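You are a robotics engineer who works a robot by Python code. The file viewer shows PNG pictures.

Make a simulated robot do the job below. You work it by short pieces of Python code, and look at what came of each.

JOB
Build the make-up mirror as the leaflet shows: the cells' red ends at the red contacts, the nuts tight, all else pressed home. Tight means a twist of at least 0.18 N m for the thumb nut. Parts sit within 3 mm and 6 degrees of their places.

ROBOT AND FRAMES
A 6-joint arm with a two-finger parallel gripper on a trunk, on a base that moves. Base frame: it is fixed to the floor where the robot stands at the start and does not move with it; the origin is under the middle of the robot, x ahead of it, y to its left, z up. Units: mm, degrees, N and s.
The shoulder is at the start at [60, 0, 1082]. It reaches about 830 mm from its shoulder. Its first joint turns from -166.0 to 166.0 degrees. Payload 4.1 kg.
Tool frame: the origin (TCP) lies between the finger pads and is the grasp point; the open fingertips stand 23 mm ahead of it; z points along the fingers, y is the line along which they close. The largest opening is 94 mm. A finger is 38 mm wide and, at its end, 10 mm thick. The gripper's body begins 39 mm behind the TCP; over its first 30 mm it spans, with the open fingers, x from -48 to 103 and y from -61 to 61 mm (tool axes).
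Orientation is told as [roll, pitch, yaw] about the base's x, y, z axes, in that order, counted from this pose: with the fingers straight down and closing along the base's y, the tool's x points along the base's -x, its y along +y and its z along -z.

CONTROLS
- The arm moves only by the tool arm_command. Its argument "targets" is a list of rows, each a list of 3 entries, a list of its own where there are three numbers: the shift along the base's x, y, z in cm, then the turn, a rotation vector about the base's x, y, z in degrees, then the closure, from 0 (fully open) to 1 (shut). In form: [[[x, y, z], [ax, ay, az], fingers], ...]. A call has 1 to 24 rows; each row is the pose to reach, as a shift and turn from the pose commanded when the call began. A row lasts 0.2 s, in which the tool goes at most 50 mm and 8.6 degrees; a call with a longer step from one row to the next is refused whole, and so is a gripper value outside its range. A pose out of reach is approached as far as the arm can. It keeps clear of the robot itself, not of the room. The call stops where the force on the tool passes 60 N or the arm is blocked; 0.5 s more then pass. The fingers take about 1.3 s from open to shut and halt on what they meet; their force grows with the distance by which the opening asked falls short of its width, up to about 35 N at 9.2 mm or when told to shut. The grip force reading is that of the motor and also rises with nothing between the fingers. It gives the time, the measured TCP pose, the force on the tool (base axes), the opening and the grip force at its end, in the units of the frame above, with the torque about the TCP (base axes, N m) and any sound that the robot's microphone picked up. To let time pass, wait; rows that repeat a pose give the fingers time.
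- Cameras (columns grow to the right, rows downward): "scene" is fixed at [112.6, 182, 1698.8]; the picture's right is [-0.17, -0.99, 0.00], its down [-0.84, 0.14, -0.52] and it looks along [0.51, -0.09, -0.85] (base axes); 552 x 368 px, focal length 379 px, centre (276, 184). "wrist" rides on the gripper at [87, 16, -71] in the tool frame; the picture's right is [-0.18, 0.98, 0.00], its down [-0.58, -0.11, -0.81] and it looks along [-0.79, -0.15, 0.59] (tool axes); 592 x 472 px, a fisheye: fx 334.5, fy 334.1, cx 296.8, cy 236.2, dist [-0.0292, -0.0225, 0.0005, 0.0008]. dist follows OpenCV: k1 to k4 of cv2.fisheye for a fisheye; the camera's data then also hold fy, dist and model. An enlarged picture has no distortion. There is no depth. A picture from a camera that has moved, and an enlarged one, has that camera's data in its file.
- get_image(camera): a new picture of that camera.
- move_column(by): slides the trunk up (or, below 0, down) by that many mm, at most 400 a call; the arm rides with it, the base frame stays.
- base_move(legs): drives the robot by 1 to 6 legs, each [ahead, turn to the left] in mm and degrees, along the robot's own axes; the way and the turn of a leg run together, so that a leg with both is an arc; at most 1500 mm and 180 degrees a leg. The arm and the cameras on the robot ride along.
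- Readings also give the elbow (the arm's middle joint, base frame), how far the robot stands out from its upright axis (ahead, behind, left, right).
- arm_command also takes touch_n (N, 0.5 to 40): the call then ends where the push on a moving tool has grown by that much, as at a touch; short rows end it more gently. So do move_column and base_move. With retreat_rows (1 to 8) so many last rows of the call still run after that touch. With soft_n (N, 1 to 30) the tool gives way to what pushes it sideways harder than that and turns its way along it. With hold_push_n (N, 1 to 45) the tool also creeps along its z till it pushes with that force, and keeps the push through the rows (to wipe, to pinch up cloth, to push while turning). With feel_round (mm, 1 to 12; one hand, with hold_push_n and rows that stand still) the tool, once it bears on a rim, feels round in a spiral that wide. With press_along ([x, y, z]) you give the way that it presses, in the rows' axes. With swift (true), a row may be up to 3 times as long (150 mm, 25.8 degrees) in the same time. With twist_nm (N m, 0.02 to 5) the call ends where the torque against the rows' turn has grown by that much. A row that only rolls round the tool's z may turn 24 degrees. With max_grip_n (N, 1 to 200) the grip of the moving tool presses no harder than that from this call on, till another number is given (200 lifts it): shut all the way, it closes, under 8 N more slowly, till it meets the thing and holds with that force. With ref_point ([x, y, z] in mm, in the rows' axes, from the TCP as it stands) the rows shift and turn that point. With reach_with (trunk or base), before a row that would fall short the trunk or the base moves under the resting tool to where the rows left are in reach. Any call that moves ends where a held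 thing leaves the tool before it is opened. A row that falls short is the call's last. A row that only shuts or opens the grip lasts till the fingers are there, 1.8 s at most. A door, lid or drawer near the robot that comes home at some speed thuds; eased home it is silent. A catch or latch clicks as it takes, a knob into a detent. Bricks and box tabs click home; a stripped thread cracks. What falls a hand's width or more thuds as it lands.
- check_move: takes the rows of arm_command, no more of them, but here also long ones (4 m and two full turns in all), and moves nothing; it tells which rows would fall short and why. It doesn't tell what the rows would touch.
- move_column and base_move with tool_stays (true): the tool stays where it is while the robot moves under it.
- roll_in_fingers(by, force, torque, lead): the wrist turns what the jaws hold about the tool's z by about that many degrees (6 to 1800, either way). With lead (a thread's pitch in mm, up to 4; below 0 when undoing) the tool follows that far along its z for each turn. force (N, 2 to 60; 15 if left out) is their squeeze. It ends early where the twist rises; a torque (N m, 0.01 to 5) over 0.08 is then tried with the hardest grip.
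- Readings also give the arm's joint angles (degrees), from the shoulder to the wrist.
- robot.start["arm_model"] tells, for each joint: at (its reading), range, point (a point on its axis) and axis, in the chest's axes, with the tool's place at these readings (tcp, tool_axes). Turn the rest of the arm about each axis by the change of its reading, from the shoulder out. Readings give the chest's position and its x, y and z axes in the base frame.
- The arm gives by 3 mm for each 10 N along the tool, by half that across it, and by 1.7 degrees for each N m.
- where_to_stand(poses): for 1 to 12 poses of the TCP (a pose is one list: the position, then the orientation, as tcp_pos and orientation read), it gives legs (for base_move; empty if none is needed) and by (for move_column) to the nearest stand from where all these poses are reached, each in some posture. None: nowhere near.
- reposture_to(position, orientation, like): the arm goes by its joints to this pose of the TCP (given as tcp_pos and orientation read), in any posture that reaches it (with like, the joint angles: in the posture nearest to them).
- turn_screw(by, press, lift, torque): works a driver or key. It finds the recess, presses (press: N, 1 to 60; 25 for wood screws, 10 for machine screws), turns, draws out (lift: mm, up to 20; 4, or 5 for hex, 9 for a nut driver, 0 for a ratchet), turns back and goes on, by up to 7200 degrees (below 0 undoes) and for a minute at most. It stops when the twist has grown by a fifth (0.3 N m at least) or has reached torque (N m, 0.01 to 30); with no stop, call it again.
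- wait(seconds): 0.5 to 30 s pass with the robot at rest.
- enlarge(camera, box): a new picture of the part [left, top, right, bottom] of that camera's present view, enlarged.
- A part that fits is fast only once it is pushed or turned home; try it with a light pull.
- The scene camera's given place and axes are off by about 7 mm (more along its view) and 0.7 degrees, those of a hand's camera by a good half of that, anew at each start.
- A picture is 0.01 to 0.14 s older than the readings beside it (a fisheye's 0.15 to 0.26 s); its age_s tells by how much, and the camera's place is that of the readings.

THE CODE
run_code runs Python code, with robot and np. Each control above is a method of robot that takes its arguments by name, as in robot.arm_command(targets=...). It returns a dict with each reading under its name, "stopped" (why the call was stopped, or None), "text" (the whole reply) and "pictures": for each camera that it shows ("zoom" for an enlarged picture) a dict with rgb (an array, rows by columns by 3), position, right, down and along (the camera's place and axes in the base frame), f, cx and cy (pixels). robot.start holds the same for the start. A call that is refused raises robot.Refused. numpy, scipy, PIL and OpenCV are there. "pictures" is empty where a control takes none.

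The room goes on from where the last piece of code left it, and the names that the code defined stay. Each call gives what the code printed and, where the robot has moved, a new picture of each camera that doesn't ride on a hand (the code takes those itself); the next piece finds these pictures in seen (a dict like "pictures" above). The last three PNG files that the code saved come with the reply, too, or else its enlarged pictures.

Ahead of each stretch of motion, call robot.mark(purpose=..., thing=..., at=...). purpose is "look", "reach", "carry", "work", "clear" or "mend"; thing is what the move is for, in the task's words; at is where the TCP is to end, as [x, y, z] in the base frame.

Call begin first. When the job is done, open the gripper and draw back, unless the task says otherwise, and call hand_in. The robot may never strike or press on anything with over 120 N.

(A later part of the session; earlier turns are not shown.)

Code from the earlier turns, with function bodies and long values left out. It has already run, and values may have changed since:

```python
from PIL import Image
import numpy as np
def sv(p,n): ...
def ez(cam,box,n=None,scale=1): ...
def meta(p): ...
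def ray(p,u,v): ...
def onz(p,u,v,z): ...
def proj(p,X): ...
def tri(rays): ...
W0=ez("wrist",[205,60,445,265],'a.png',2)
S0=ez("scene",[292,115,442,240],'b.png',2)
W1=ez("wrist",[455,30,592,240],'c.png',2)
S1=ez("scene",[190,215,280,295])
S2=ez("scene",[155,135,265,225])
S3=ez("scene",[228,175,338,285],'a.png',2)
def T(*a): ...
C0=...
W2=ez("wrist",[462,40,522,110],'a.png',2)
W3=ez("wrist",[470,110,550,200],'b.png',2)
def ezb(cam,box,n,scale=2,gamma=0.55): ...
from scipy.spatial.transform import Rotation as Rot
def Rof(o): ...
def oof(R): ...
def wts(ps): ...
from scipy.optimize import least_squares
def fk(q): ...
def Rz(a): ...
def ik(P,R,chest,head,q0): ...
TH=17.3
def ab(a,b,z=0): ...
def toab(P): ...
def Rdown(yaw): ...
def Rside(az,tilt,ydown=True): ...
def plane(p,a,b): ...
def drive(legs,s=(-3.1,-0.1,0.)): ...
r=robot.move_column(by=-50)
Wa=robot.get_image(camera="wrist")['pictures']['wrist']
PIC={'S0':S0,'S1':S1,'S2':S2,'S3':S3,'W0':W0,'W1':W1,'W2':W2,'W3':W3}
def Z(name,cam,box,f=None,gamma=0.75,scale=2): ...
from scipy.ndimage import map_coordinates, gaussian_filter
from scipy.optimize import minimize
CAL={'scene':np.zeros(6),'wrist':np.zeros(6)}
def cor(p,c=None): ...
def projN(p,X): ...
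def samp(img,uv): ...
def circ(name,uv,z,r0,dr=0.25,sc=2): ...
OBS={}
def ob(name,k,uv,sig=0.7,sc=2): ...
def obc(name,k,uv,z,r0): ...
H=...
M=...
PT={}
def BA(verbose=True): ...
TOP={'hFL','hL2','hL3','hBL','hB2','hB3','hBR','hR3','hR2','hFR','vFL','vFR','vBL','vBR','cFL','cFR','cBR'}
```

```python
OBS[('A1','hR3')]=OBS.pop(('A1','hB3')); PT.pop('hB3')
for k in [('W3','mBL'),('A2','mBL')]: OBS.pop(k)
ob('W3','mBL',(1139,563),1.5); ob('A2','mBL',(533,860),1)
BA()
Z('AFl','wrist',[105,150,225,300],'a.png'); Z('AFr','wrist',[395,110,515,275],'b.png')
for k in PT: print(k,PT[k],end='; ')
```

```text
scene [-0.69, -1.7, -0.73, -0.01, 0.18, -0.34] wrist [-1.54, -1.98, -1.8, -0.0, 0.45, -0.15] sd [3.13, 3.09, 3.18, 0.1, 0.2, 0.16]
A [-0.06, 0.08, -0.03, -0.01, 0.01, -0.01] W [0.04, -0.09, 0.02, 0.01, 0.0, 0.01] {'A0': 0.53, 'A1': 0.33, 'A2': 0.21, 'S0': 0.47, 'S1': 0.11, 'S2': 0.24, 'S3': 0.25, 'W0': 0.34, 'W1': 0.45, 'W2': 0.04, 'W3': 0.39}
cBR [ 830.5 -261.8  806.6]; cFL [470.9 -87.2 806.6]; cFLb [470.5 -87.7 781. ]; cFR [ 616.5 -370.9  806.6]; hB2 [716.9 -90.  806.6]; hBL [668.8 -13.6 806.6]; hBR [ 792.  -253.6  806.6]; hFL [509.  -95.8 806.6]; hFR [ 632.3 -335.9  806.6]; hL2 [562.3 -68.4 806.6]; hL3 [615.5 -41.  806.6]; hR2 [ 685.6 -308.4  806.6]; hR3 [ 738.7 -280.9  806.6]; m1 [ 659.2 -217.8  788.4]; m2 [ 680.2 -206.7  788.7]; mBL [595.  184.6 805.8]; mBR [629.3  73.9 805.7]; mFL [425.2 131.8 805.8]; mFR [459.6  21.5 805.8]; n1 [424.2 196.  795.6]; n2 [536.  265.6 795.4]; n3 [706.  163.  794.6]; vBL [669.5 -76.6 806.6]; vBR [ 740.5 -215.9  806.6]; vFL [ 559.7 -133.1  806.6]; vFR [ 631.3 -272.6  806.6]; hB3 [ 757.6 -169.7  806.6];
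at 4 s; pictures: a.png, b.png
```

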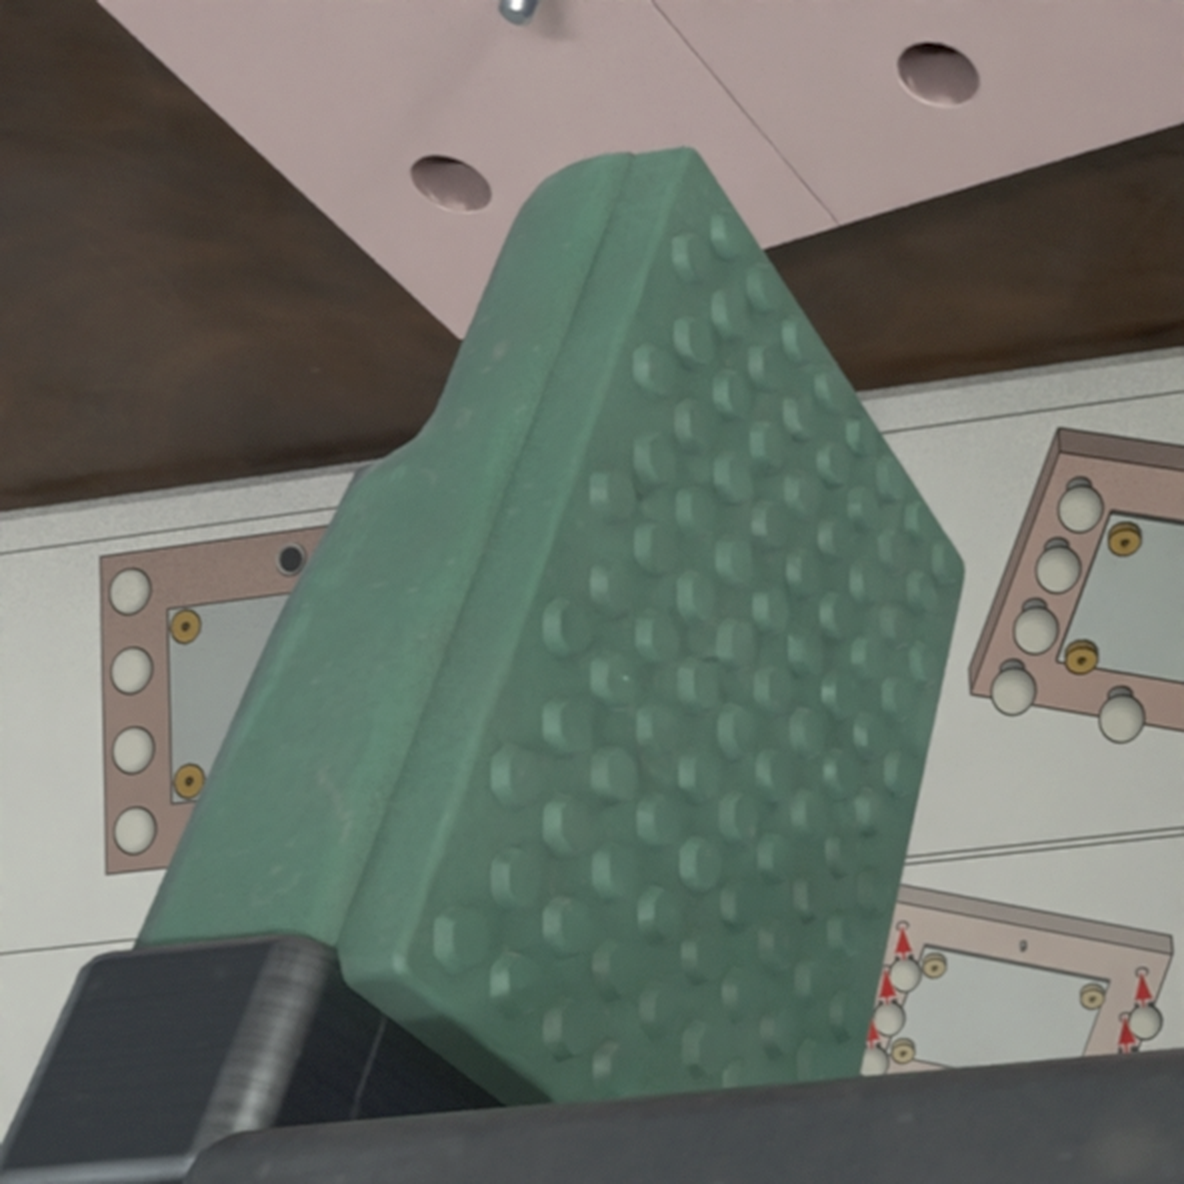

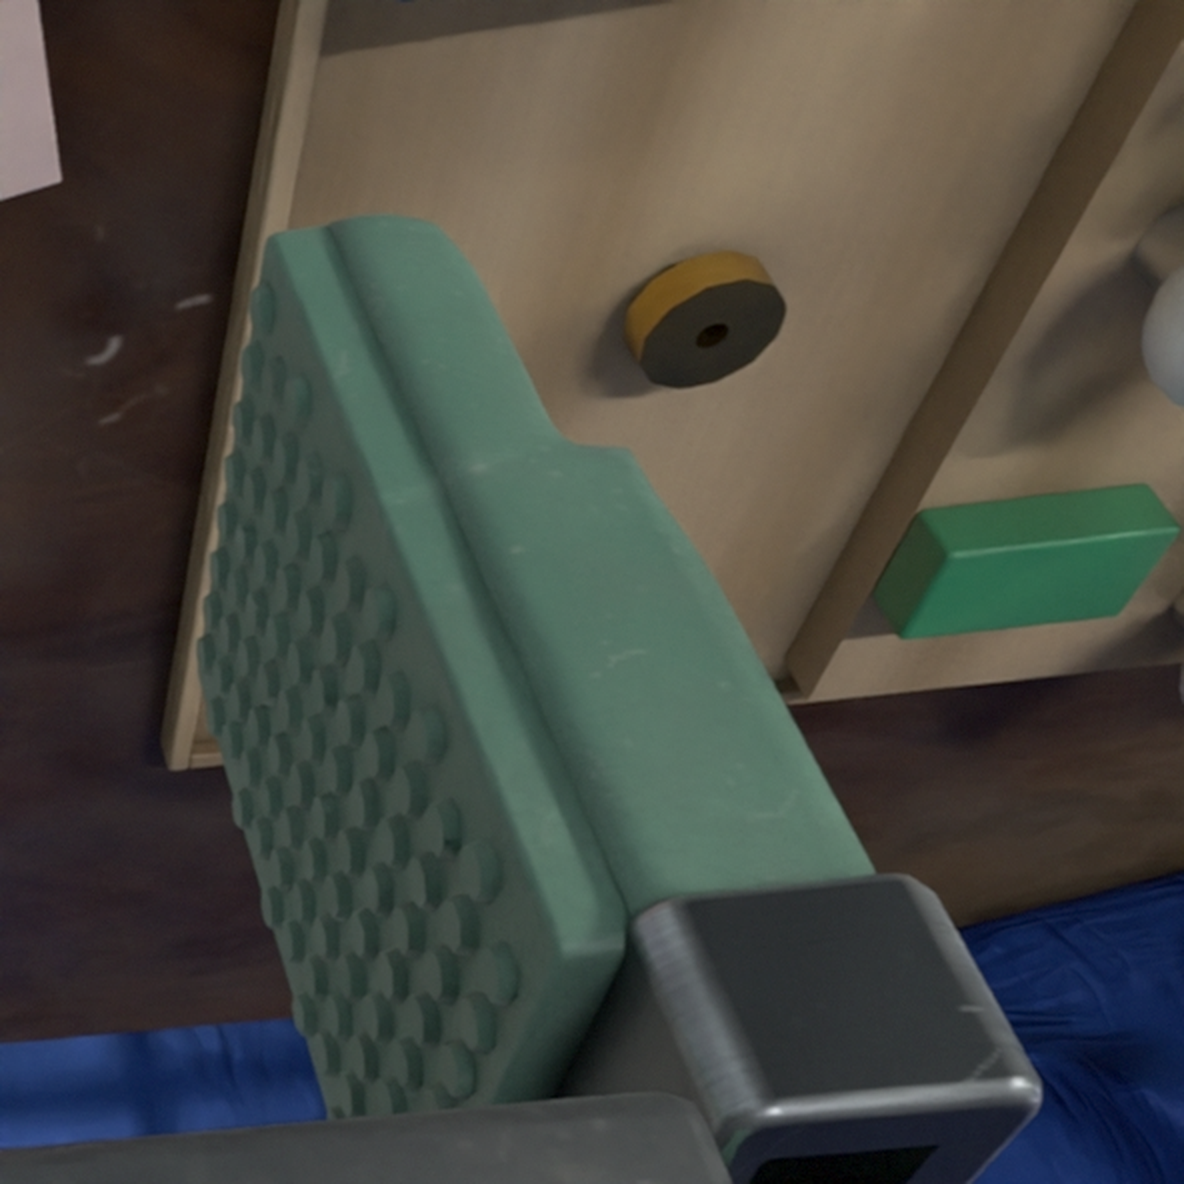

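```python
CT=np.array([87,16,-71.])
def cam2tool():
    p=PIC['A0']; Rt=Rof(rA['orientation']); return Rt.T@np.c_[p['right'],p['down'],p['along']], Rt.T@(p['position']-np.array(rA['tcp_pos']))
rA=r
RCT,PCT=cam2tool(); print(RCT.round(4).tolist(),PCT.round(2).tolist())
p=PIC['W0']; Rt=Rof(robot.start['orientation']); print((Rt.T@np.c_[p['right'],p['down'],p['along']]).round(4).tolist(), (Rt.T@(p['position']-np.array(robot.start['tcp_pos']))).round(2).tolist())
def tp(name):
    p=dict(PIC[name]); p['position']=PCT.copy(); p['right'],p['down'],p['along']=RCT.T; return cor(p)
def ony(p,uv,y):
    o,d=ray(p,uv[0]/2,uv[1]/2); return o+d*(y-o[1])/d[1]
for hw in (47.05,47.8):
  for a,b in [((695,148),(270,236)),((966,568),(203,680)),((403,972),(565,953))]:
    o,d1=ray(tp('AFl'),a[0]/2,a[1]/2);_,d2=ray(tp('AFr'),b[0]/2,b[1]/2)
    t=np.linalg.lstsq(np.c_[-d1,d2],np.array([0,2*hw,0]),rcond=None)[0]
    print(hw,o+t[0]*d1,o+t[1]*d2,o)
```

```text
[[-0.184, -0.5826, -0.7917], [0.9829, -0.1086, -0.1487], [0.0007, -0.8055, 0.5926]] [86.34, 14.96, -72.4]
[[-0.1835, -0.5806, -0.7932], [0.983, -0.1092, -0.1474], [-0.001, -0.8068, 0.5908]] [86.3, 14.68, -70.73]
47.05 [ 18.3 -48.2  23.6] [18.6 45.9 23.9] [ 89.2  13.9 -71.9]
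47.05 [-17.9 -48.   23.4] [-18.1  46.1  23.2] [ 89.2  13.9 -71.9]
47.05 [ 18.3 -48.1 -27. ] [ 18.5  46.  -26.7] [ 89.2  13.9 -71.9]
47.8 [ 17.2 -49.2  25.2] [17.5 46.4 25.4] [ 89.2  13.9 -71.9]
47.8 [-19.6 -49.   25. ] [-19.8  46.6  24.7] [ 89.2  13.9 -71.9]
47.8 [ 17.2 -49.1 -26.3] [ 17.4  46.5 -25.9] [ 89.2  13.9 -71.9]
at 4 s; pictures: none, as the robot has not moved
```

```python
r=robot.get_image(camera="wrist"); print(r.keys(), r['text']); print(r['pictures']['wrist']['position'].tolist(), Wa['position'].tolist(), PIC['A0']['position'].tolist(), PIC['AFl']['position'].tolist())
r=robot.check_move(targets=[[[0,0,0],[0,0,0],0]]); print(r.keys(), r['text'])
print(r.get('tcp_pos'))
```

```text
dict_keys(['stopped', 'text', 'taken', 'pictures']) taken
[516.2, -94.2, 1099.4] [516.2, -94.2, 1099.4] [516.2, -94.2, 1099.4] [516.2, -94.2, 1099.4]
dict_keys(['stopped', 'text', 'every row is in reach', 'pictures']) every row is in reach
None
at 4 s; pictures: scene
```

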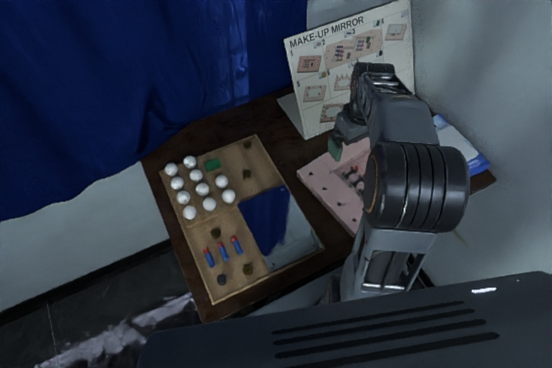

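```python
def fitframe():
    global FC,FA,FZ
    m={'hFL':(-135,-90),'hL2':(-135,-30),'hL3':(-135,30),'hBL':(-135,90),'hB2':(-45,90),'hB3':(45,90),'hBR':(135,90),'hR3':(135,30),'hR2':(135,-30),'hFR':(135,-90)}
    s=least_squares(lambda v: np.ravel([(Rz(v[2])[:2,:2]@np.array(m[k]))*v[3]+v[:2]-PT[k][:2] for k in m]),[650,-175,-63,1])
    FC=s.x[:2];FA=s.x[2];FZ=np.mean([PT[k][2] for k in m]); print('frame',FC,round(FA,2),round(FZ,2),'scale',round(s.x[3],4),'res',np.abs(s.fun).max().round(2)); return m
HM=fitframe()
def F(u,v,w=0): return np.r_[FC,FZ]+Rz(FA)@np.array([u,v,w],float)
def toF(P): return Rz(-FA)@(np.array(P,float)-np.r_[FC,FZ])
def T2(*a): 
    return tri([ray(cor(PIC[n]),u/2,v/2) for n,(u,v) in zip(a[::2],a[1::2])])
def oz(n,uv,z): return onz(cor(PIC[n]),uv[0]/2,uv[1]/2,z)
for k,a,b in [('pBR1',(550,533),(647,693)),('pBL1',(718,454),(730,650)),('pBR2',(661,737),(695,750)),('pBL2',(817,671),(775,711)),('pBR3',(753,906),(738,801)),('pBL3',(897,854),(817,766)),
  ('red1',(455,506),(611,700)),('red2',(577,718),(660,756)),('red3',(675,897),(704,807)),('g1',(751,365),(753,628)),('g2',(850,604),(797,690)),('g3',(930,801),(838,745)),('+1',(432,513),(582,693)),('+2',(550,717),(631,748)),('+3',(649,887),(677,799)),('m1',(320,735),(525,787)),('m2',(407,858),(560,822)),('stFL',(827,112),(811,588)),('shaft',(44,12),(485,637))]:
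    X,e=T2('A1',a,'W0',b); print(k,toF(X),np.round(e,1))
for k,a,b in [('stFL',(937,537),(811,588)),('stFR',(629,695),(347,835)),('stBR',(786,869),(530,986)),('stFLb',(938,527),(805,558)),('stFRb',(641,687),(349,808))]:
    X,e=T2('A0',a,'W0',b); print(k,toF(X),np.round(e,1))
for uv in [(483,408),(657,319),(604,636),(767,565),(706,822),(857,766)]: print('post',toF(oz('A1',uv,FZ-11)))
for uv in [(496,437),(525,491),(708,333),(733,395)]: print('bed',toF(oz('A1',uv,FZ-18.5)))
for uv in [(216,695),(348,624),(510,882),(391,936)]: print('sock',toF(oz('A1',uv,FZ-18)))
for k in ['mFL','mFR','mBL','mBR','n1','n2','n3']: print(k,toab(PT[k]))
for k,(a,b) in {'c1':((603,350),(765,777)),'c2':((474,410),(864,738)),'c3':((344,471),(976,696)),'knob':((428,588),(1045,596))}.items(): print(k,toab(T2('S1',a,'W1',b)[0]))
for k,(a,b) in {'m_a':((523,283),(1177,525)),'m_b':((637,238),(948,553)),'m_c':((611,187),(902,638)),'m_d':((499,230),(1120,615)),'m_e':((643,262),(920,510))}.items(): X,e=T2('S2',a,'AFr',b); print(k,toab(X),np.round(e,1))
```

```text
frame [ 651.8 -174. ] -62.8 806.61 scale 1.0046 res 5.38
pBR1 [-17.  -26.  -18.3] [0.4 0.4]
pBL1 [-49.1 -26.1 -18. ] [0.2 0.2]
pBR2 [-17.4   7.8 -17.6] [0.2 0.2]
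pBL2 [-49.4   7.6 -17.3] [0.1 0.1]
pBR3 [-17.6  41.4 -17.6] [0. 0.]
pBL3 [-49.5  41.5 -16.9] [0. 0.]
red1 [ -7.3 -35.6 -12.4] [0.9 0.9]
red2 [ -7.3  -1.6 -12.7] [0.7 0.7]
red3 [ -6.4  32.9 -13.7] [0.9 0.9]
g1 [-61.4 -35.5 -11.3] [0.2 0.2]
g2 [-60.9  -1.2 -12.4] [0. 0.]
g3 [-60.5  33.6 -14.3] [0.3 0.3]
+1 [  3.7 -33.8 -25.8] [0.1 0.1]
+2 [  3.9   0.3 -26.1] [0.2 0.2]
+3 [  3.4  34.  -25.3] [0.2 0.2]
m1 [ 42.3 -13.6 -18. ] [0.2 0.2]
m2 [ 42.   10.2 -17.7] [0.4 0.4]
stFL [-88.5 -58.8  12.8] [0.1 0.1]
shaft [  0.1 -99.5   9.1] [0.1 0.1]
stFL [-88.6 -58.4  12.3] [0.3 0.3]
stFR [ 88.8 -59.8  13.5] [0.2 0.2]
stBR [88.2 55.6 13.6] [0.8 0.8]
stFLb [-89.  -59.8   0.4] [0.1 0.1]
stFRb [ 89.4 -59.1  -0.1] [0.1 0.1]
post [-19.2 -44.9 -11. ]
post [-50.6 -45.1 -11. ]
post [-19.1 -11.6 -11. ]
post [-50.7 -11.4 -11. ]
post [-19.6  21.5 -11. ]
post [-50.9  22.2 -11. ]
bed [-16.  -40.1 -18.5]
bed [-16.1 -32.3 -18.5]
bed [-55.1 -39.9 -18.5]
bed [-54.9 -31.9 -18.5]
sock [ 55.1 -25.4 -18. ]
sock [ 24.7 -26.6 -18. ]
sock [ 25.6  21.  -18. ]
sock [ 55.3  22.  -18. ]
mFL [445.2  -0.6 805.8]
mFR [ 445.2 -116.2  805.8]
mBL [622.9  -0.7 805.8]
mBR [ 622.8 -116.6  805.7]
n1 [463.3  61.  795.6]
n2 [590.7  94.2 795.4]
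n3 [722.5 -54.3 794.6]
c1 [513.7  58.5 790.6]
c2 [514.   96.9 789.6]
c3 [513.7 134.8 790.6]
knob [470.6 127.3 797.1]
m_a [776.3  45.5 808.7] [0.4 0.4]
m_b [776.6   3.1 808.4] [0.2 0.2]
m_c [800.3   3.1 809.4] [0.1 0.1]
m_d [799.7  45.  810.6] [0.2 0.2]
m_e [775.7   2.9 795.5] [0.3 0.3]
at 4 s; pictures: none, as the robot has not moved
```

```python
def fitframe():
    global FC,FA,FZ
    s=least_squares(lambda v: np.ravel([(Rz(v[2])[:2,:2]@np.array(HM[k]))*v[3]+v[:2]-PT[k][:2] for k in HM]),[650,-175,-63,1])
    FC=s.x[:2];FA=s.x[2];FZ=np.mean([PT[k][2] for k in HM]); print('frame',FC,round(FA,2),round(FZ,2),'scale',round(s.x[3],4),'res',np.abs(s.fun).max().round(2))
HM['hB2']=(-45,96);HM['hB3']=(45,96); fitframe()
from scipy.spatial.transform import Slerp
CMD={'P':np.array(rA['tcp_pos'],float)+[0,0,.5],'R':Rof(rA['orientation']),'g':0.}
LAST=rA; LOG=[]
def G(gap): return float(np.clip(1-gap/94.,0,1))
def show(r):
    s=f"t={r['time_s']} P={np.array(r['tcp_pos'])} o={np.array(r['orientation'])} F={np.array(r['ft_force'])} T={r['ft_torque']} gap={r['finger_gap']} gf={r['grip_force']} q={np.round(r['joint angles']).astype(int).tolist()}"
    known={'time_s','tcp_pos','orientation','ft_force','ft_torque','finger_gap','grip_force','joint angles','elbow','trunk travel left (down, up)','robot x, y, heading','stands out','chest position','chest axes'}
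    ex=[l for l in r['text'].split('\n') if l.split(':')[0] not in known]
    print(s,('STOP '+str(r['stopped'])) if r['stopped'] else '',ex if ex else '')
def rows_of(poses):
    return [[((P-CMD['P'])/10).tolist(),Rot.from_matrix(R@CMD['R'].T).as_rotvec(degrees=True).tolist(),float(g)] for P,R,g in poses]
def send(poses,sync=False,**kw):
    global LAST
    r=robot.arm_command(targets=rows_of(poses),**kw); LAST=r; show(r)
    P,R,g=poses[-1]
    if r['stopped'] or sync or 'hold_push_n' in kw or 'soft_n' in kw: CMD.update(P=np.array(r['tcp_pos'],float),R=Rof(r['orientation']),g=g)
    else: CMD.update(P=np.array(P,float),R=R,g=g)
    LOG.append((CMD['P'].copy(),r['tcp_pos'])); return r
def plan(wps,v=44,w=7.5,acc=20,blend=50):
    W=[(CMD['P'],CMD['R'],CMD['g'])]
    for x in wps:
        P,R,g=(list(x)+[None,None])[:3]; W.append((np.array(P,float),W[-1][1] if R is None else R,W[-1][2] if g is None else g))
    Rs=Rot.from_matrix([x[1] for x in W]); n=len(W)-1; sl=Slerp(np.arange(n+1),Rs); Ps=np.array([x[0] for x in W]); gs=np.array([x[2] for x in W])
    L=np.maximum(np.linalg.norm(np.diff(Ps,axis=0),axis=1),1e-6)
    ts=np.linspace(0,n,200*n+1); X=np.c_[[np.interp(ts,np.arange(n+1),Ps[:,i]) for i in range(3)]].T; Rr=sl(ts); Q=Rr.as_quat()
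    for i in range(1,len(Q)):
        if Q[i]@Q[i-1]<0: Q[i]*=-1
    for i in range(1,n):
        d=min(blend,.48*L[i-1] if i>1 else .7*L[i-1],.48*L[i] if i<n-1 else .7*L[i]); i0=int(200*i-200*d/L[i-1]); i1=int(200*i+200*d/L[i]); m=200*i
        if i1-m<1 or m-i0<1: continue
        u=np.r_[np.linspace(0,.5,m-i0+1),np.linspace(.5,1,i1-m+1)[1:]][:,None]
        X[i0:i1+1]=(1-u)**2*X[i0]+2*u*(1-u)*X[m]+u**2*X[i1]; Q[i0:i1+1]=(1-u)**2*Q[i0]+2*u*(1-u)*Q[m]+u**2*Q[i1]
    Rr=Rot.from_quat(Q); ds=np.maximum(np.linalg.norm(np.diff(X,axis=0),axis=1),np.degrees((Rr[1:]*Rr[:-1].inv()).magnitude())*v/w)+1e-9
    S=np.r_[0,np.cumsum(ds)]; T=S[-1]; vm=min(v,np.sqrt(acc*T)); dur=T/vm+vm/acc; N=max(1,int(np.ceil(dur))); out=[]
    for k in range(1,N+1):
        t=k*dur/N; ta=vm/acc
        s=.5*acc*t*t if t<ta else (T-.5*acc*(dur-t)**2 if t>dur-ta else .5*acc*ta*ta+vm*(t-ta))
        j=min(np.interp(s,S,np.arange(len(S))),len(S)-1); j0=min(int(j),len(S)-2); f=j-j0
        out.append((X[j0]*(1-f)+X[j0+1]*f,Rot.from_quat(Q[j0]*(1-f)+Q[j0+1]*f).as_matrix(),gs[min(n,int(np.ceil(ts[j0]+1e-6)))]))
    out[-1]=W[-1]; return out
def go(*wps,v=44,w=7.5,acc=20,blend=50,**kw):
    ps=plan(wps,v,w,acc,blend)
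    while ps:
        r=send(ps[:24],**kw); ps=ps[24:]
        if r['stopped']: break
    return r
UP=np.array([0,0,1.])
def wbox(P,h,cam='wrist'):
    p=robot.get_image(camera=cam)['pictures'][cam]; c=proj(p,P); W,H_=(592,472) if cam=='wrist' else (552,368)
    return [max(0,c[0]-h),max(0,c[1]-h),min(W,c[0]+h),min(H_,c[1]+h)]
c1=ab(538.5,58.5,790.3)
robot.mark(purpose="reach",thing="first cell",at=(c1+21*UP).tolist())
r=go((c1+[20,-70,130],Rdown(TH),G(30)),(c1+58*UP,Rdown(TH),G(30)),blend=90)
print(CMD['P'])
Z('B0','wrist',[150,0,560,290],'a.png'); Z('B1','wrist',wbox(c1,75),'b.png')
sv(robot.get_image(camera='wrist')['pictures']['wrist'],'c.png')
```

```text
frame [ 650.8 -174.5] -62.8 806.61 scale 1.0003 res 1.3
t=6.6 P=[497.5 216.2 848.9] o=[ 0.1 -0.1 17.6] F=[ 0.4  0.2 -0.2] T=[0.01, 0.02, 0.02] gap=30.0 gf=0.1 q=[-21, 21, 0, 133, 0, 26, 21]  ["joints allow a turn about the tool's z of: [150.0, -190.0]"]
[496.7 216.  848.3]
at 7 s; pictures: scene, a.png, b.png, c.png
```

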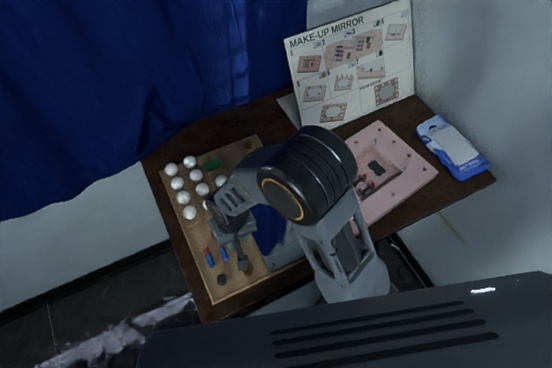

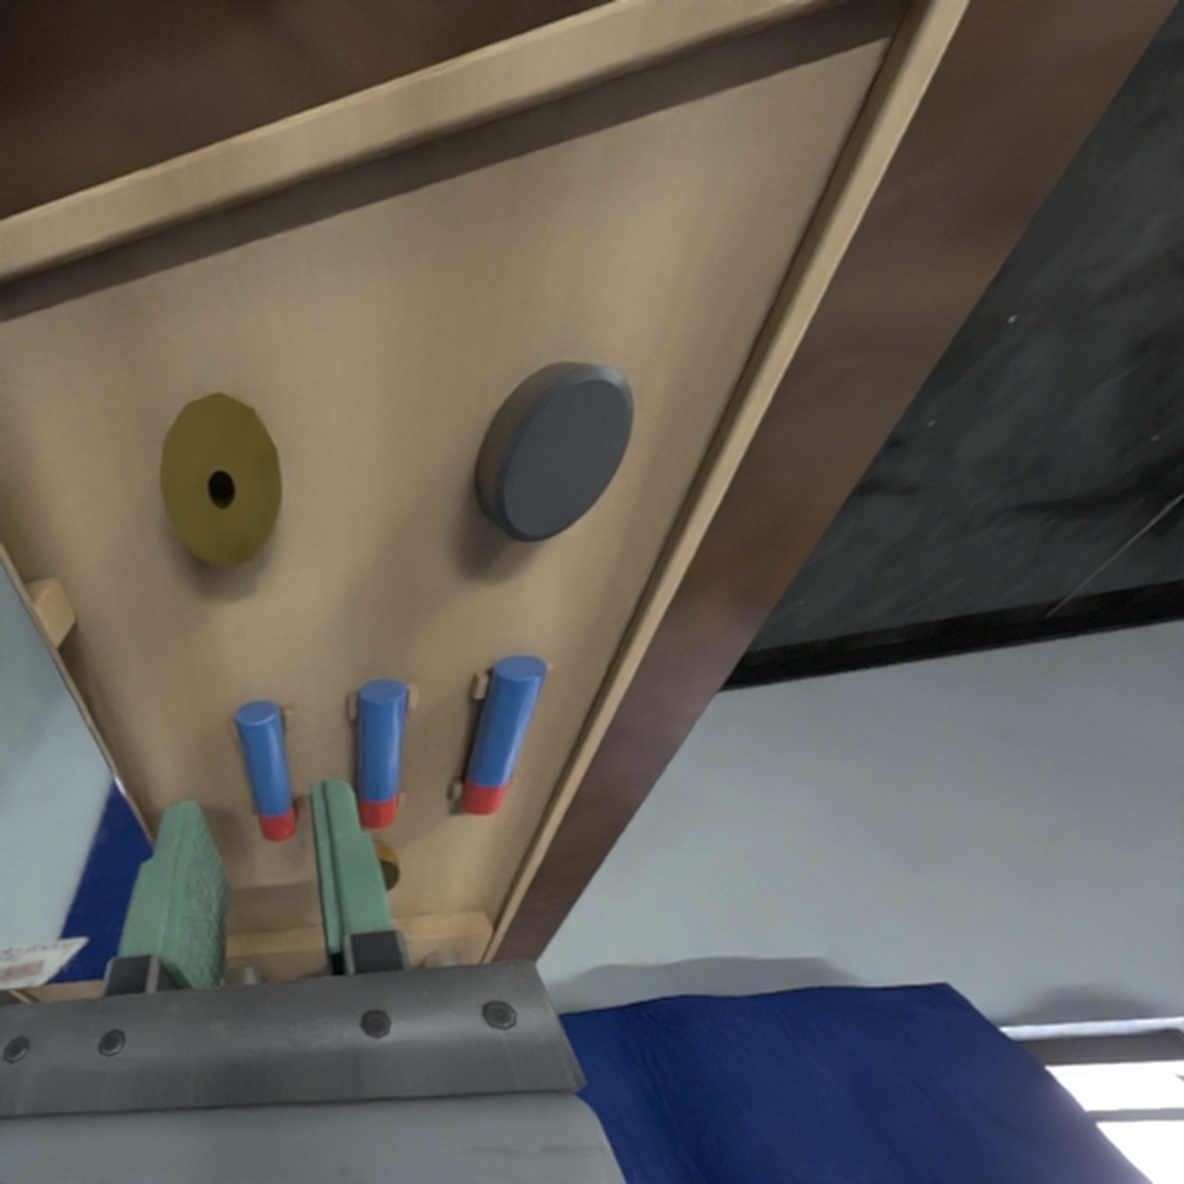

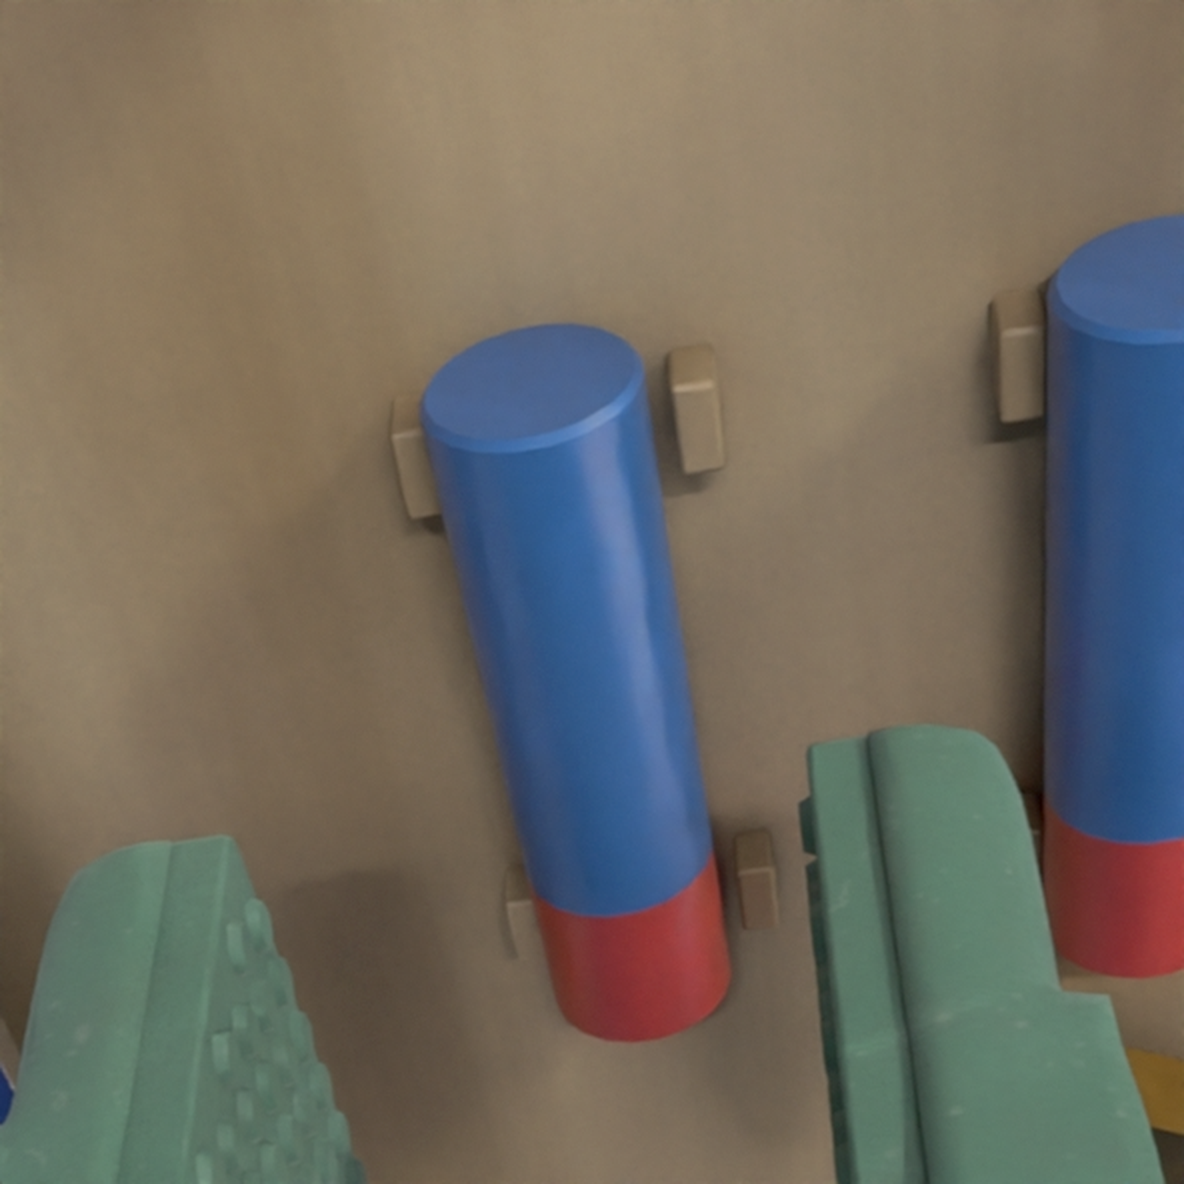

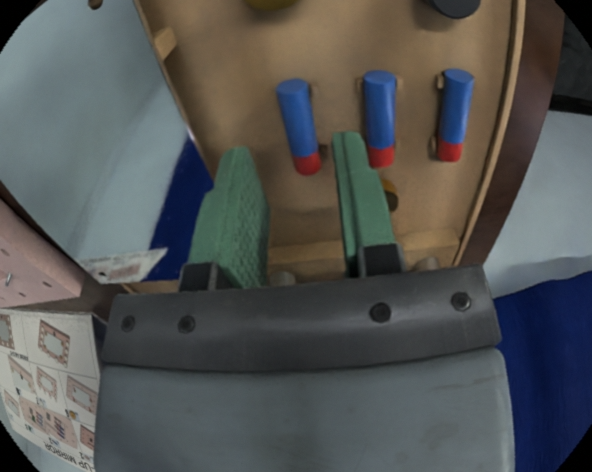

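```python
MS=[]
def mount(name,r):
    p=PIC[name]; Rt=Rof(r['orientation']); a=Rt.T@(p['position']-np.array(r['tcp_pos'])); Rm=Rt.T@np.c_[p['right'],p['down'],p['along']]; MS.append((a,Rm)); print('mount',a.round(2).tolist())
mount('W0',robot.start);mount('A0',rA);mount('B1',LAST)
Z('B2','wrist',[70,0,230,150],'a.png'); Z('B3','wrist',[350,0,500,180],'b.png'); Z('B4','wrist',[215,0,330,30],'c.png')
```

```text
mount [86.3, 14.68, -70.73]
mount [86.34, 14.96, -72.4]
mount [86.87, 14.6, -70.13]
at 7 s; pictures: a.png, b.png, c.png
```

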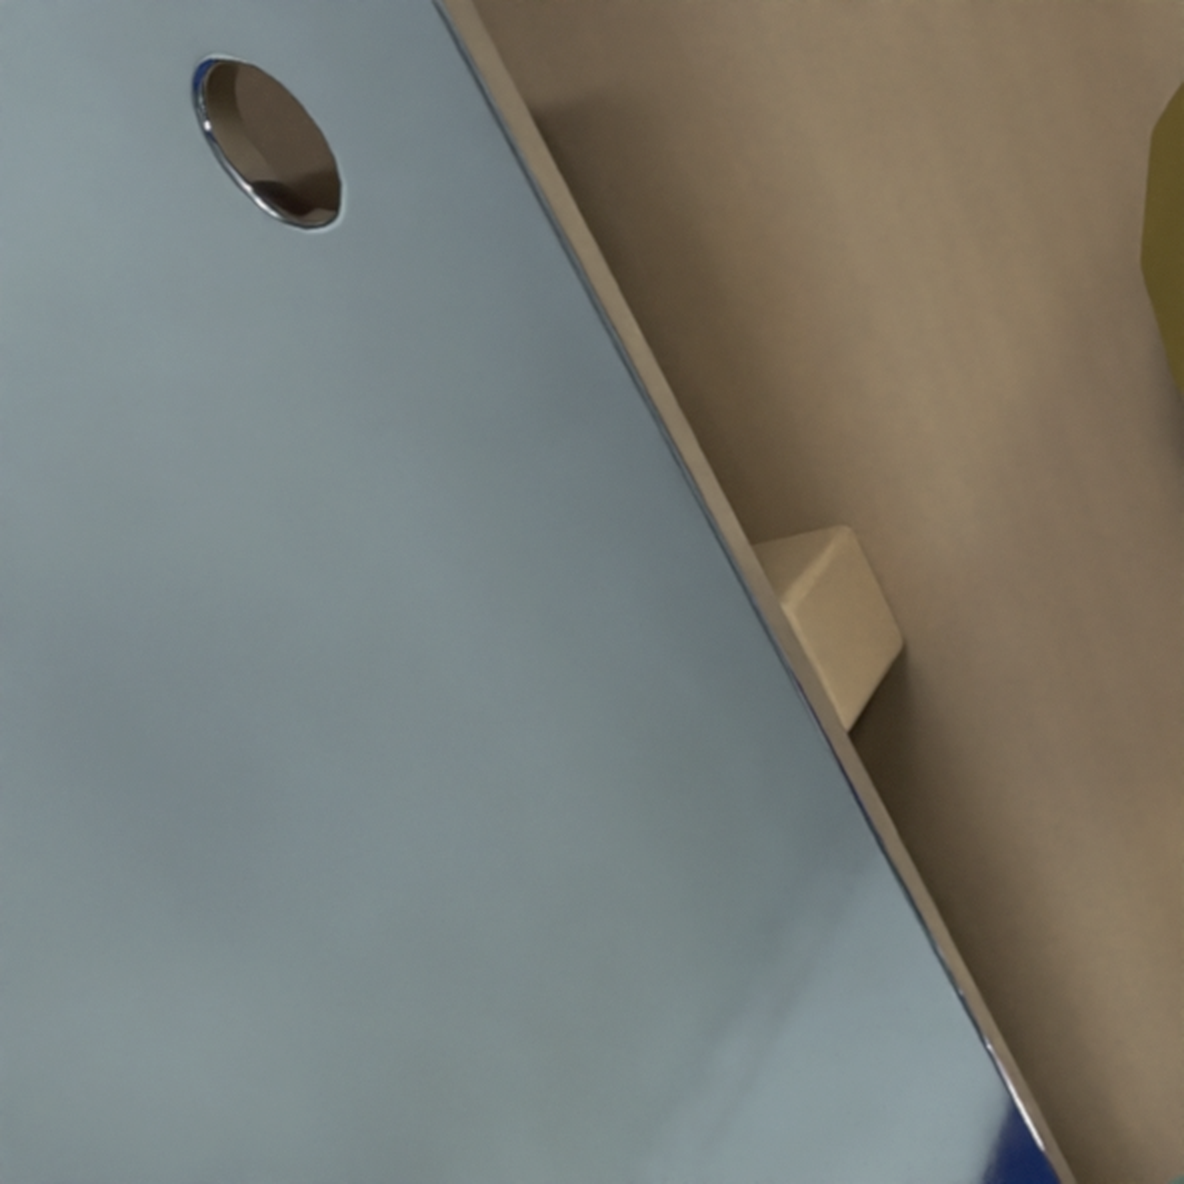

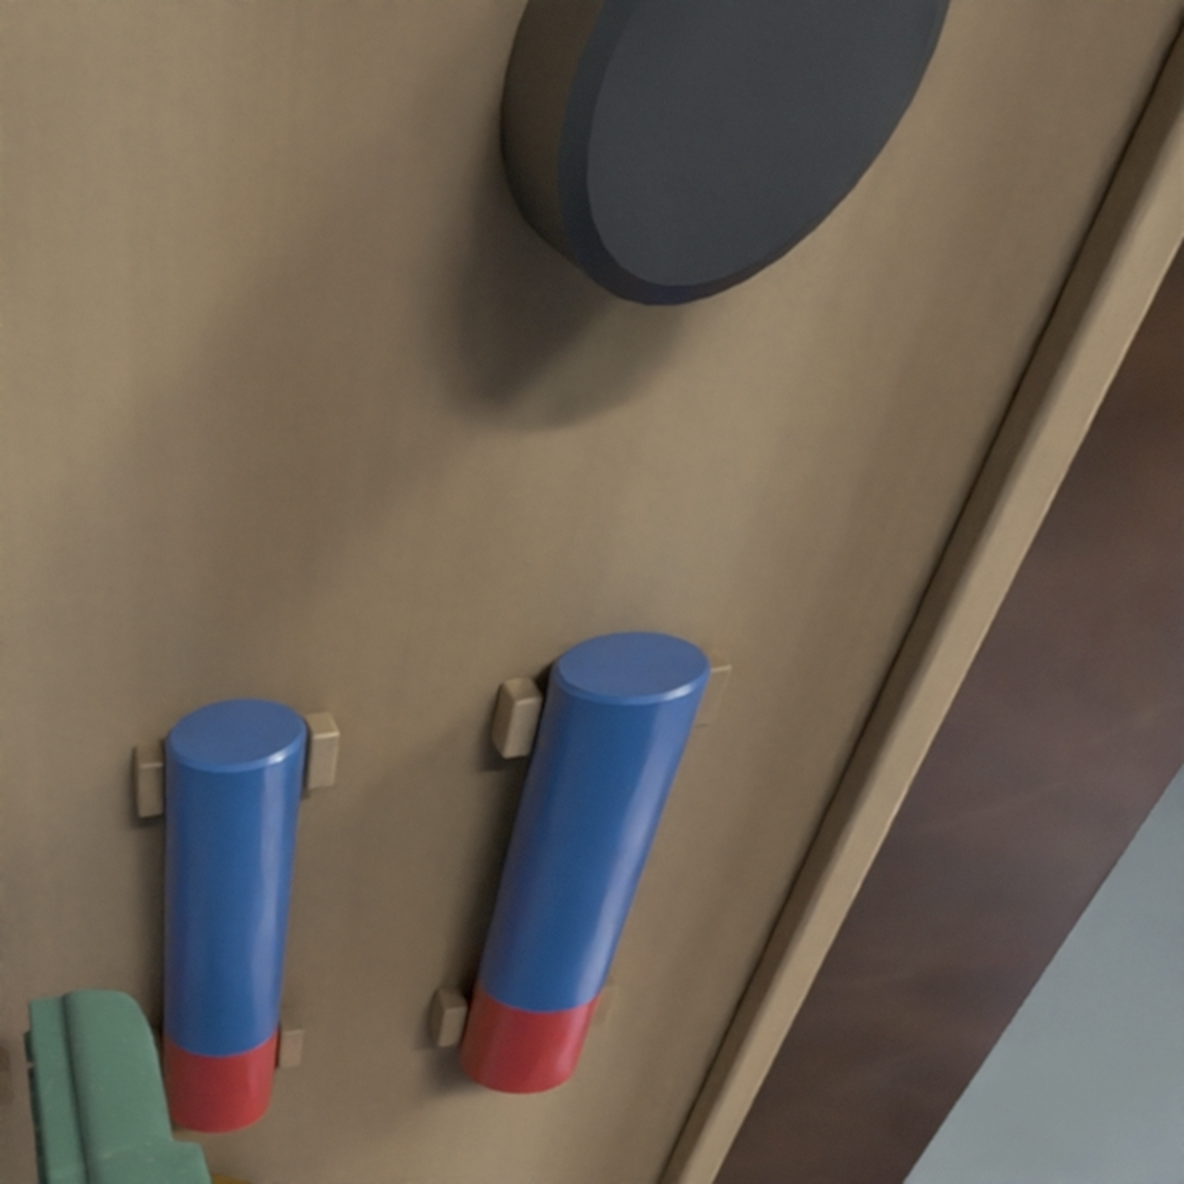

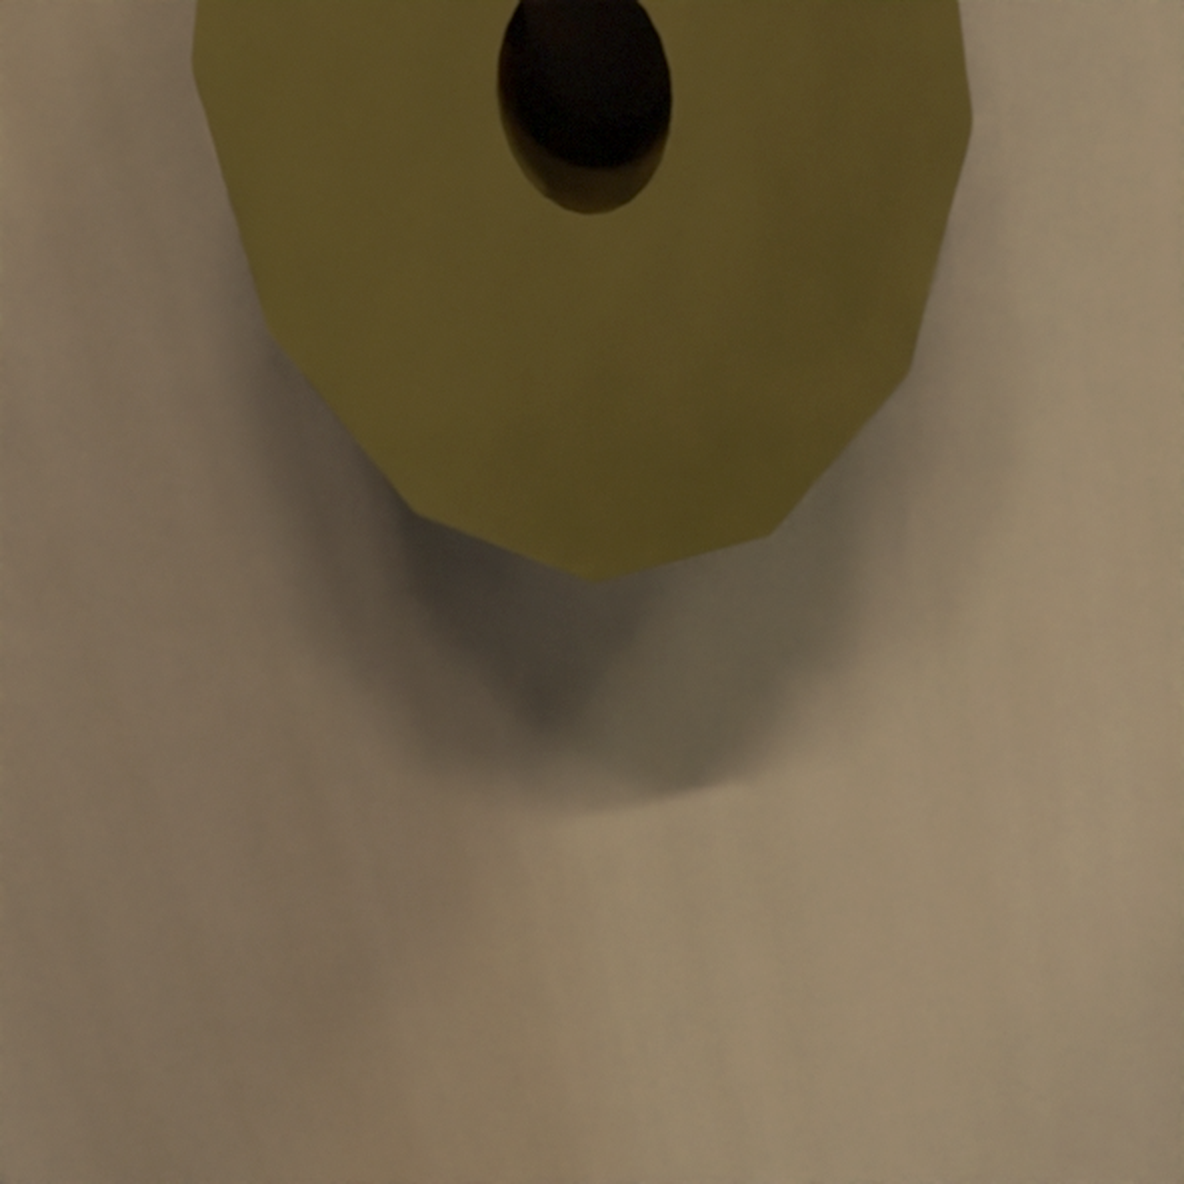

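```python
PCT=np.mean([m[0] for m in MS],0); RCT=Rot.from_matrix([m[1] for m in MS]).mean().as_matrix()
ST={}
def stn(n): return n.split('_')[0] if '_' in n else n[0]
for n in PIC: PIC[n]['st']=stn(n)
_Z=Z
def Z(name,*a,**k):
    p=_Z(name,*a,**k); p['st']=stn(name); return p
def cor(p,c=None):
    if c is None: c=CAL[p['cam']]+(ST.get(p.get('st'),0) if p['cam']=='wrist' else 0)
    Rc=np.c_[p['right'],p['down'],p['along']]; u,_,vt=np.linalg.svd(Rc); Rc=u@vt
    q=dict(p); q['position']=np.array(p['position'])+Rc@c[:3]; Rn=Rc@Rot.from_rotvec(np.radians(c[3:])).as_matrix()
    q['right'],q['down'],q['along']=Rn.T; return q
def tp(name,c=None):
    p=dict(PIC[name]); p['position']=PCT.copy(); p['right'],p['down'],p['along']=RCT.T; return cor(p,CAL['wrist'] if c is None else c)
def toolpose(name):
    w=cor(PIC[name]); t=tp(name); Rw=np.c_[w['right'],w['down'],w['along']]; Rt=np.c_[t['right'],t['down'],t['along']]
    R=Rw@Rt.T; return w['position']-R@t['position'],R
# finger corners: picture, pixel, gap, sign x, sign y, 0 tip / 1 rear
FO=[('AFl',(695,148),94.1,1,-1,0),('AFl',(966,568),94.1,-1,-1,0),('AFl',(403,972),94.1,1,-1,1),('AFr',(270,236),94.1,1,1,0),('AFr',(565,953),94.1,1,1,1),('B1',(233,836),30.,1,-1,0),('B1',(809,746),30.,1,1,0)]
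FP=np.array([0.7,18.6,22.9,-26.5]); TOUCH=[]
def BA(verbose=True):
    global FP
    keys=sorted({k for _,k in OBS}); keys=[k for k in keys if sum(1 for (n,kk) in OBS if kk==k)>=2]
    for k in keys:
        if k not in PT: PT[k]=tri([ray(cor(PIC[n]),*OBS[(n,kk)][0]) for n,kk in OBS if kk==k])[0]
    names=sorted({n for n,_ in OBS}); idx={k:i for i,k in enumerate(keys)}
    grp={n:[k for nn,k in OBS if nn==n and k in idx] for n in names}; names=[n for n in names if grp[n]]
    st=sorted({stn(n) for n in names if PIC[n]['cam']=='wrist'}); o=16+6*len(st)
    def f(v,split=False):
        X=v[o:].reshape(-1,3); out=[v[:3]/6,v[3:6]/.6,v[6:9]/3.5,v[9:12]/.4,(v[12:16]-[.7,18.6,22.9,-26.5])/[.6,.6,.3,5]]; det={}
        for i,s in enumerate(st): out.append(v[16+6*i:22+6*i]/np.array([.5,.5,.5,.1,.1,.1]))
        for n in names:
            c=v[:6] if PIC[n]['cam']=='scene' else v[6:12]+v[16+6*st.index(stn(n)):22+6*st.index(stn(n))]
            p=cor(PIC[n],c); e=projN(p,X[[idx[k] for k in grp[n]]])-np.array([OBS[(n,k)][0] for k in grp[n]])
            det[n]=e; out.append((e/np.array([OBS[(n,k)][1] for k in grp[n]])[:,None]).ravel())
        e=np.array([projN(tp(n,v[6:12]),[sx*v[13],sy*(g/2+v[12]),v[14+re]])-np.array(uv)/2 for n,uv,g,sx,sy,re in FO]); det['fing']=e; out.append(e.ravel()/1.5)
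        hs=[X[idx[k],2] for k in keys if k in TOP]; out.append((np.array(hs)-np.mean(hs))/.15)
        hs=[X[idx[k],2] for k in keys if k in ('mFL','mFR','mBL','mBR')]; out.append((np.array(hs)-np.mean(hs))/.15)
        return det if split else np.concatenate(out)
    v0=np.r_[CAL['scene'],CAL['wrist'],FP,np.ravel([ST.get(s,np.zeros(6)) for s in st]),np.ravel([PT[k] for k in keys])]
    s=least_squares(f,v0,loss='soft_l1',f_scale=2.,x_scale='jac',max_nfev=25); v=s.x
    CAL['scene']=v[:6];CAL['wrist']=v[6:12];FP=v[12:16]
    for i,s_ in enumerate(st): ST[s_]=v[16+6*i:22+6*i]
    for k in keys: PT[k]=v[o:].reshape(-1,3)[idx[k]]
    cov=np.linalg.inv(s.jac.T@s.jac)
    if verbose:
        print('scene',np.round(v[:6],2).tolist(),'wrist',np.round(v[6:12],2).tolist(),'sd',np.sqrt(np.diag(cov))[6:12].round(2).tolist(),'FP',FP.round(2).tolist())
        print({s_:ST[s_].round(2).tolist() for s_ in st})
        print({n:round(float(np.sqrt((e**2).mean())),2) for n,e in f(v,True).items()})
for k in [('S0','cFR'),('S0','cBR'),('S0','cFL')]: OBS[k]=(OBS[k][0],2.)
obc('B0','n1',(222,489),795.5,2.2); obc('B2','mFL',(267,143),805.8,3.7); obc('S1','n1',(670,508),795.5,2.1)
for k,a,b,n,c in [('c1',(603,350),(765,777),'B1',(533,386)),('c2',(474,410),(864,738),'B3',(236,734)),('c3',(344,471),(976,696),'B3',(632,667))]:
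    ob('S1',k,a,1);ob('W1',k,b,1);ob(n,k,c,1.5)
BA(); fitframe()
for k in ['c1','c2','c3','n1','n2','mFL','mFR','mBL','mBR']: print(k,toab(PT[k]))
P,R=toolpose('B1'); print('tool',P,toab(P),oof(R),CMD['P'])
zc=np.mean([PT[k][2] for k in ('c1','c2','c3')])
def oa(n,uv,a):
    o,d=ray(cor(PIC[n]),uv[0]/2,uv[1]/2); o=toab(o);d=toab(d); return o+d*(a-o[0])/d[0]
def obb(n,uv,b):
    o,d=ray(cor(PIC[n]),uv[0]/2,uv[1]/2); o=toab(o);d=toab(d); return o+d*(b-o[1])/d[1]
a0=toab(PT['c1'])[0]
for uv in [(421,410),(645,372),(553,323),(510,455)]: print('face',oa('B1',uv,a0+.3))
print('far top',toab(oz('B1',(645,1038),zc+7)))
for uv in [(426,440),(648,385),(552,980),(731,960)]: print('side',toab(oz('B1',uv,zc)))
print('chock',toab(oz('B1',(688,347),zc-7)),oa('B1',(692,386),toab(oz('B1',(688,347),zc-7))[0]))
for uv in [(435,0),(770,610),(1060,1184)]: print('edge',toab(oz('B2',uv,PT['mFL'][2])))
for uv in [(848,527),(904,646)]: print('rail foot',toab(oz('B2',uv,zc-7)))
be=toab(oz('B2',(770,610),PT['mFL'][2]))[1]
for uv in [(468,0),(783,600),(846,731)]: print('edge low',obb('B2',uv,be+.3))
```

```text
B0 n1 [-0.4  0.8] 2.73 | B2 mFL [1.6 3.6] 3.62 | S1 n1 [0.9 0. ] 2.7 | scene [-4.1, -3.35, -4.26, 0.03, 0.32, -0.06] wrist [0.26, -0.18, -4.86, -0.1, 0.2, 0.06] sd [0.23, 0.38, 0.56, 0.1, 0.1, 0.06] FP [0.72, 18.54, 22.94, -28.29]
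{'A': [-0.54, 0.28, 0.46, -0.07, -0.01, -0.05], 'B': [0.03, 0.02, -0.54, 0.0, 0.0, 0.04], 'W': [0.38, -0.43, -0.03, 0.04, 0.0, -0.01]}
{'A0': 0.54, 'A1': 0.34, 'A2': 0.24, 'B0': 0.13, 'B1': 0.41, 'B2': 0.02, 'B3': 0.48, 'S0': 0.48, 'S1': 0.55, 'S2': 0.26, 'S3': 0.29, 'W0': 0.35, 'W1': 0.37, 'W2': 0.04, 'W3': 0.32, 'fing': 0.4}
frame [ 650.3 -174.2] -63.12 809.84 scale 1.0016 res 1.34
c1 [515.4  60.  792.7]
c2 [516.   98.  792.4]
c3 [516.  135.9 792.9]
n1 [465.3  62.3 798.2]
n2 [593.   95.  798.3]
mFL [446.8   0.8 808.9]
mFR [ 446.  -114.9  808.9]
mBL [624.7  -0.2 808.9]
mBR [ 623.9 -116.2  808.8]
tool [496.8 215.9 848.3] [538.5  58.4 848.3] [ 0.1 -0.1 17.6] [496.7 216.  848.3]
face [515.7  53.  792.5]
face [515.7  66.8 792.7]
face [515.7  61.2 784.8]
face [515.7  58.6 799.3]
far top [562.9  59.6 799.7]
side [517.6  52.9 792.7]
side [516.6  66.9 792.7]
side [562.1  52.5 792.7]
side [562.6  66.6 792.7]
chock [518.3  69.4 785.7] [518.3  69.4 790.4]
edge [443.6  15.6 808.9]
edge [474.3  16.4 808.9]
edge [530.8  15.1 808.9]
rail foot [475.3  15.4 785.7]
rail foot [484.7  15.5 785.7]
edge low [443.9  16.7 807.3]
edge low [474.4  16.7 806.6]
edge low [483.7  16.7 807.4]
at 7 s; pictures: none, as the robot has not moved
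```

```python
def grip(g,**kw): return send([(CMD['P'],CMD['R'],g)],**kw)
def corr(name):
    P,R=toolpose(name); return CMD['P']-P, CMD['R']@R.T
dP,dR=corr('B1')
cg=ab(539.6,59.8,814.4)
r=go((cg+dP,dR@Rdown(16.9),G(24)),v=20,acc=10)
r=grip(1.0)
Z('C0','wrist',[215,95,375,255],'a.png')
if 10<r['finger_gap']<15.5:
    h1=F(-33.8,-34,8)
    robot.mark(purpose="carry",thing="first cell",at=h1.tolist())
    r=go((cg+75*UP,None),(h1+85*UP,Rdown(FA)),(h1+32*UP,Rdown(FA)),blend=60)
    Z('D0','wrist',[150,0,450,280],'b.png'); Z('D1','wrist',[215,60,385,230],'c.png'); mount('D1',r)
```

```text
t=7.7 P=[498.3 218.  815. ] o=[ 0.   0.  16.7] F=[0.2 0.5 0.3] T=[0.05, -0.01, 0.01] gap=24.0 gf=0.1 q=[-21, 27, 0, 132, 0, 20, 22]  ["joints allow a turn about the tool's z of: [150.0, -190.0]"]
t=8.5 P=[498.2 218.  814.8] o=[ 0.   0.  16.7] F=[-0.1  0.2  1.4] T=[0.02, 0.0, 0.03] gap=12.6 gf=34.9 q=[-21, 27, 0, 132, 0, 20, 22]  ['mean force: [0.02, 0.34, -0.17]', "joints allow a turn about the tool's z of: [150.0, -190.0]"]
t=12.0 P=[ 605.3 -159.7  850. ] o=[  0.    0.3 -62.9] F=[ 0.4 -0.7  0.2] T=[0.0, -0.02, -0.02] gap=12.6 gf=35.2 q=[43, 30, 0, 117, 0, 34, 37]  ["joints allow a turn about the tool's z of: [130.0, -210.0]"]
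mount [85.77, 16.63, -69.85]
at 12 s; pictures: scene, a.png, b.png, c.png
```

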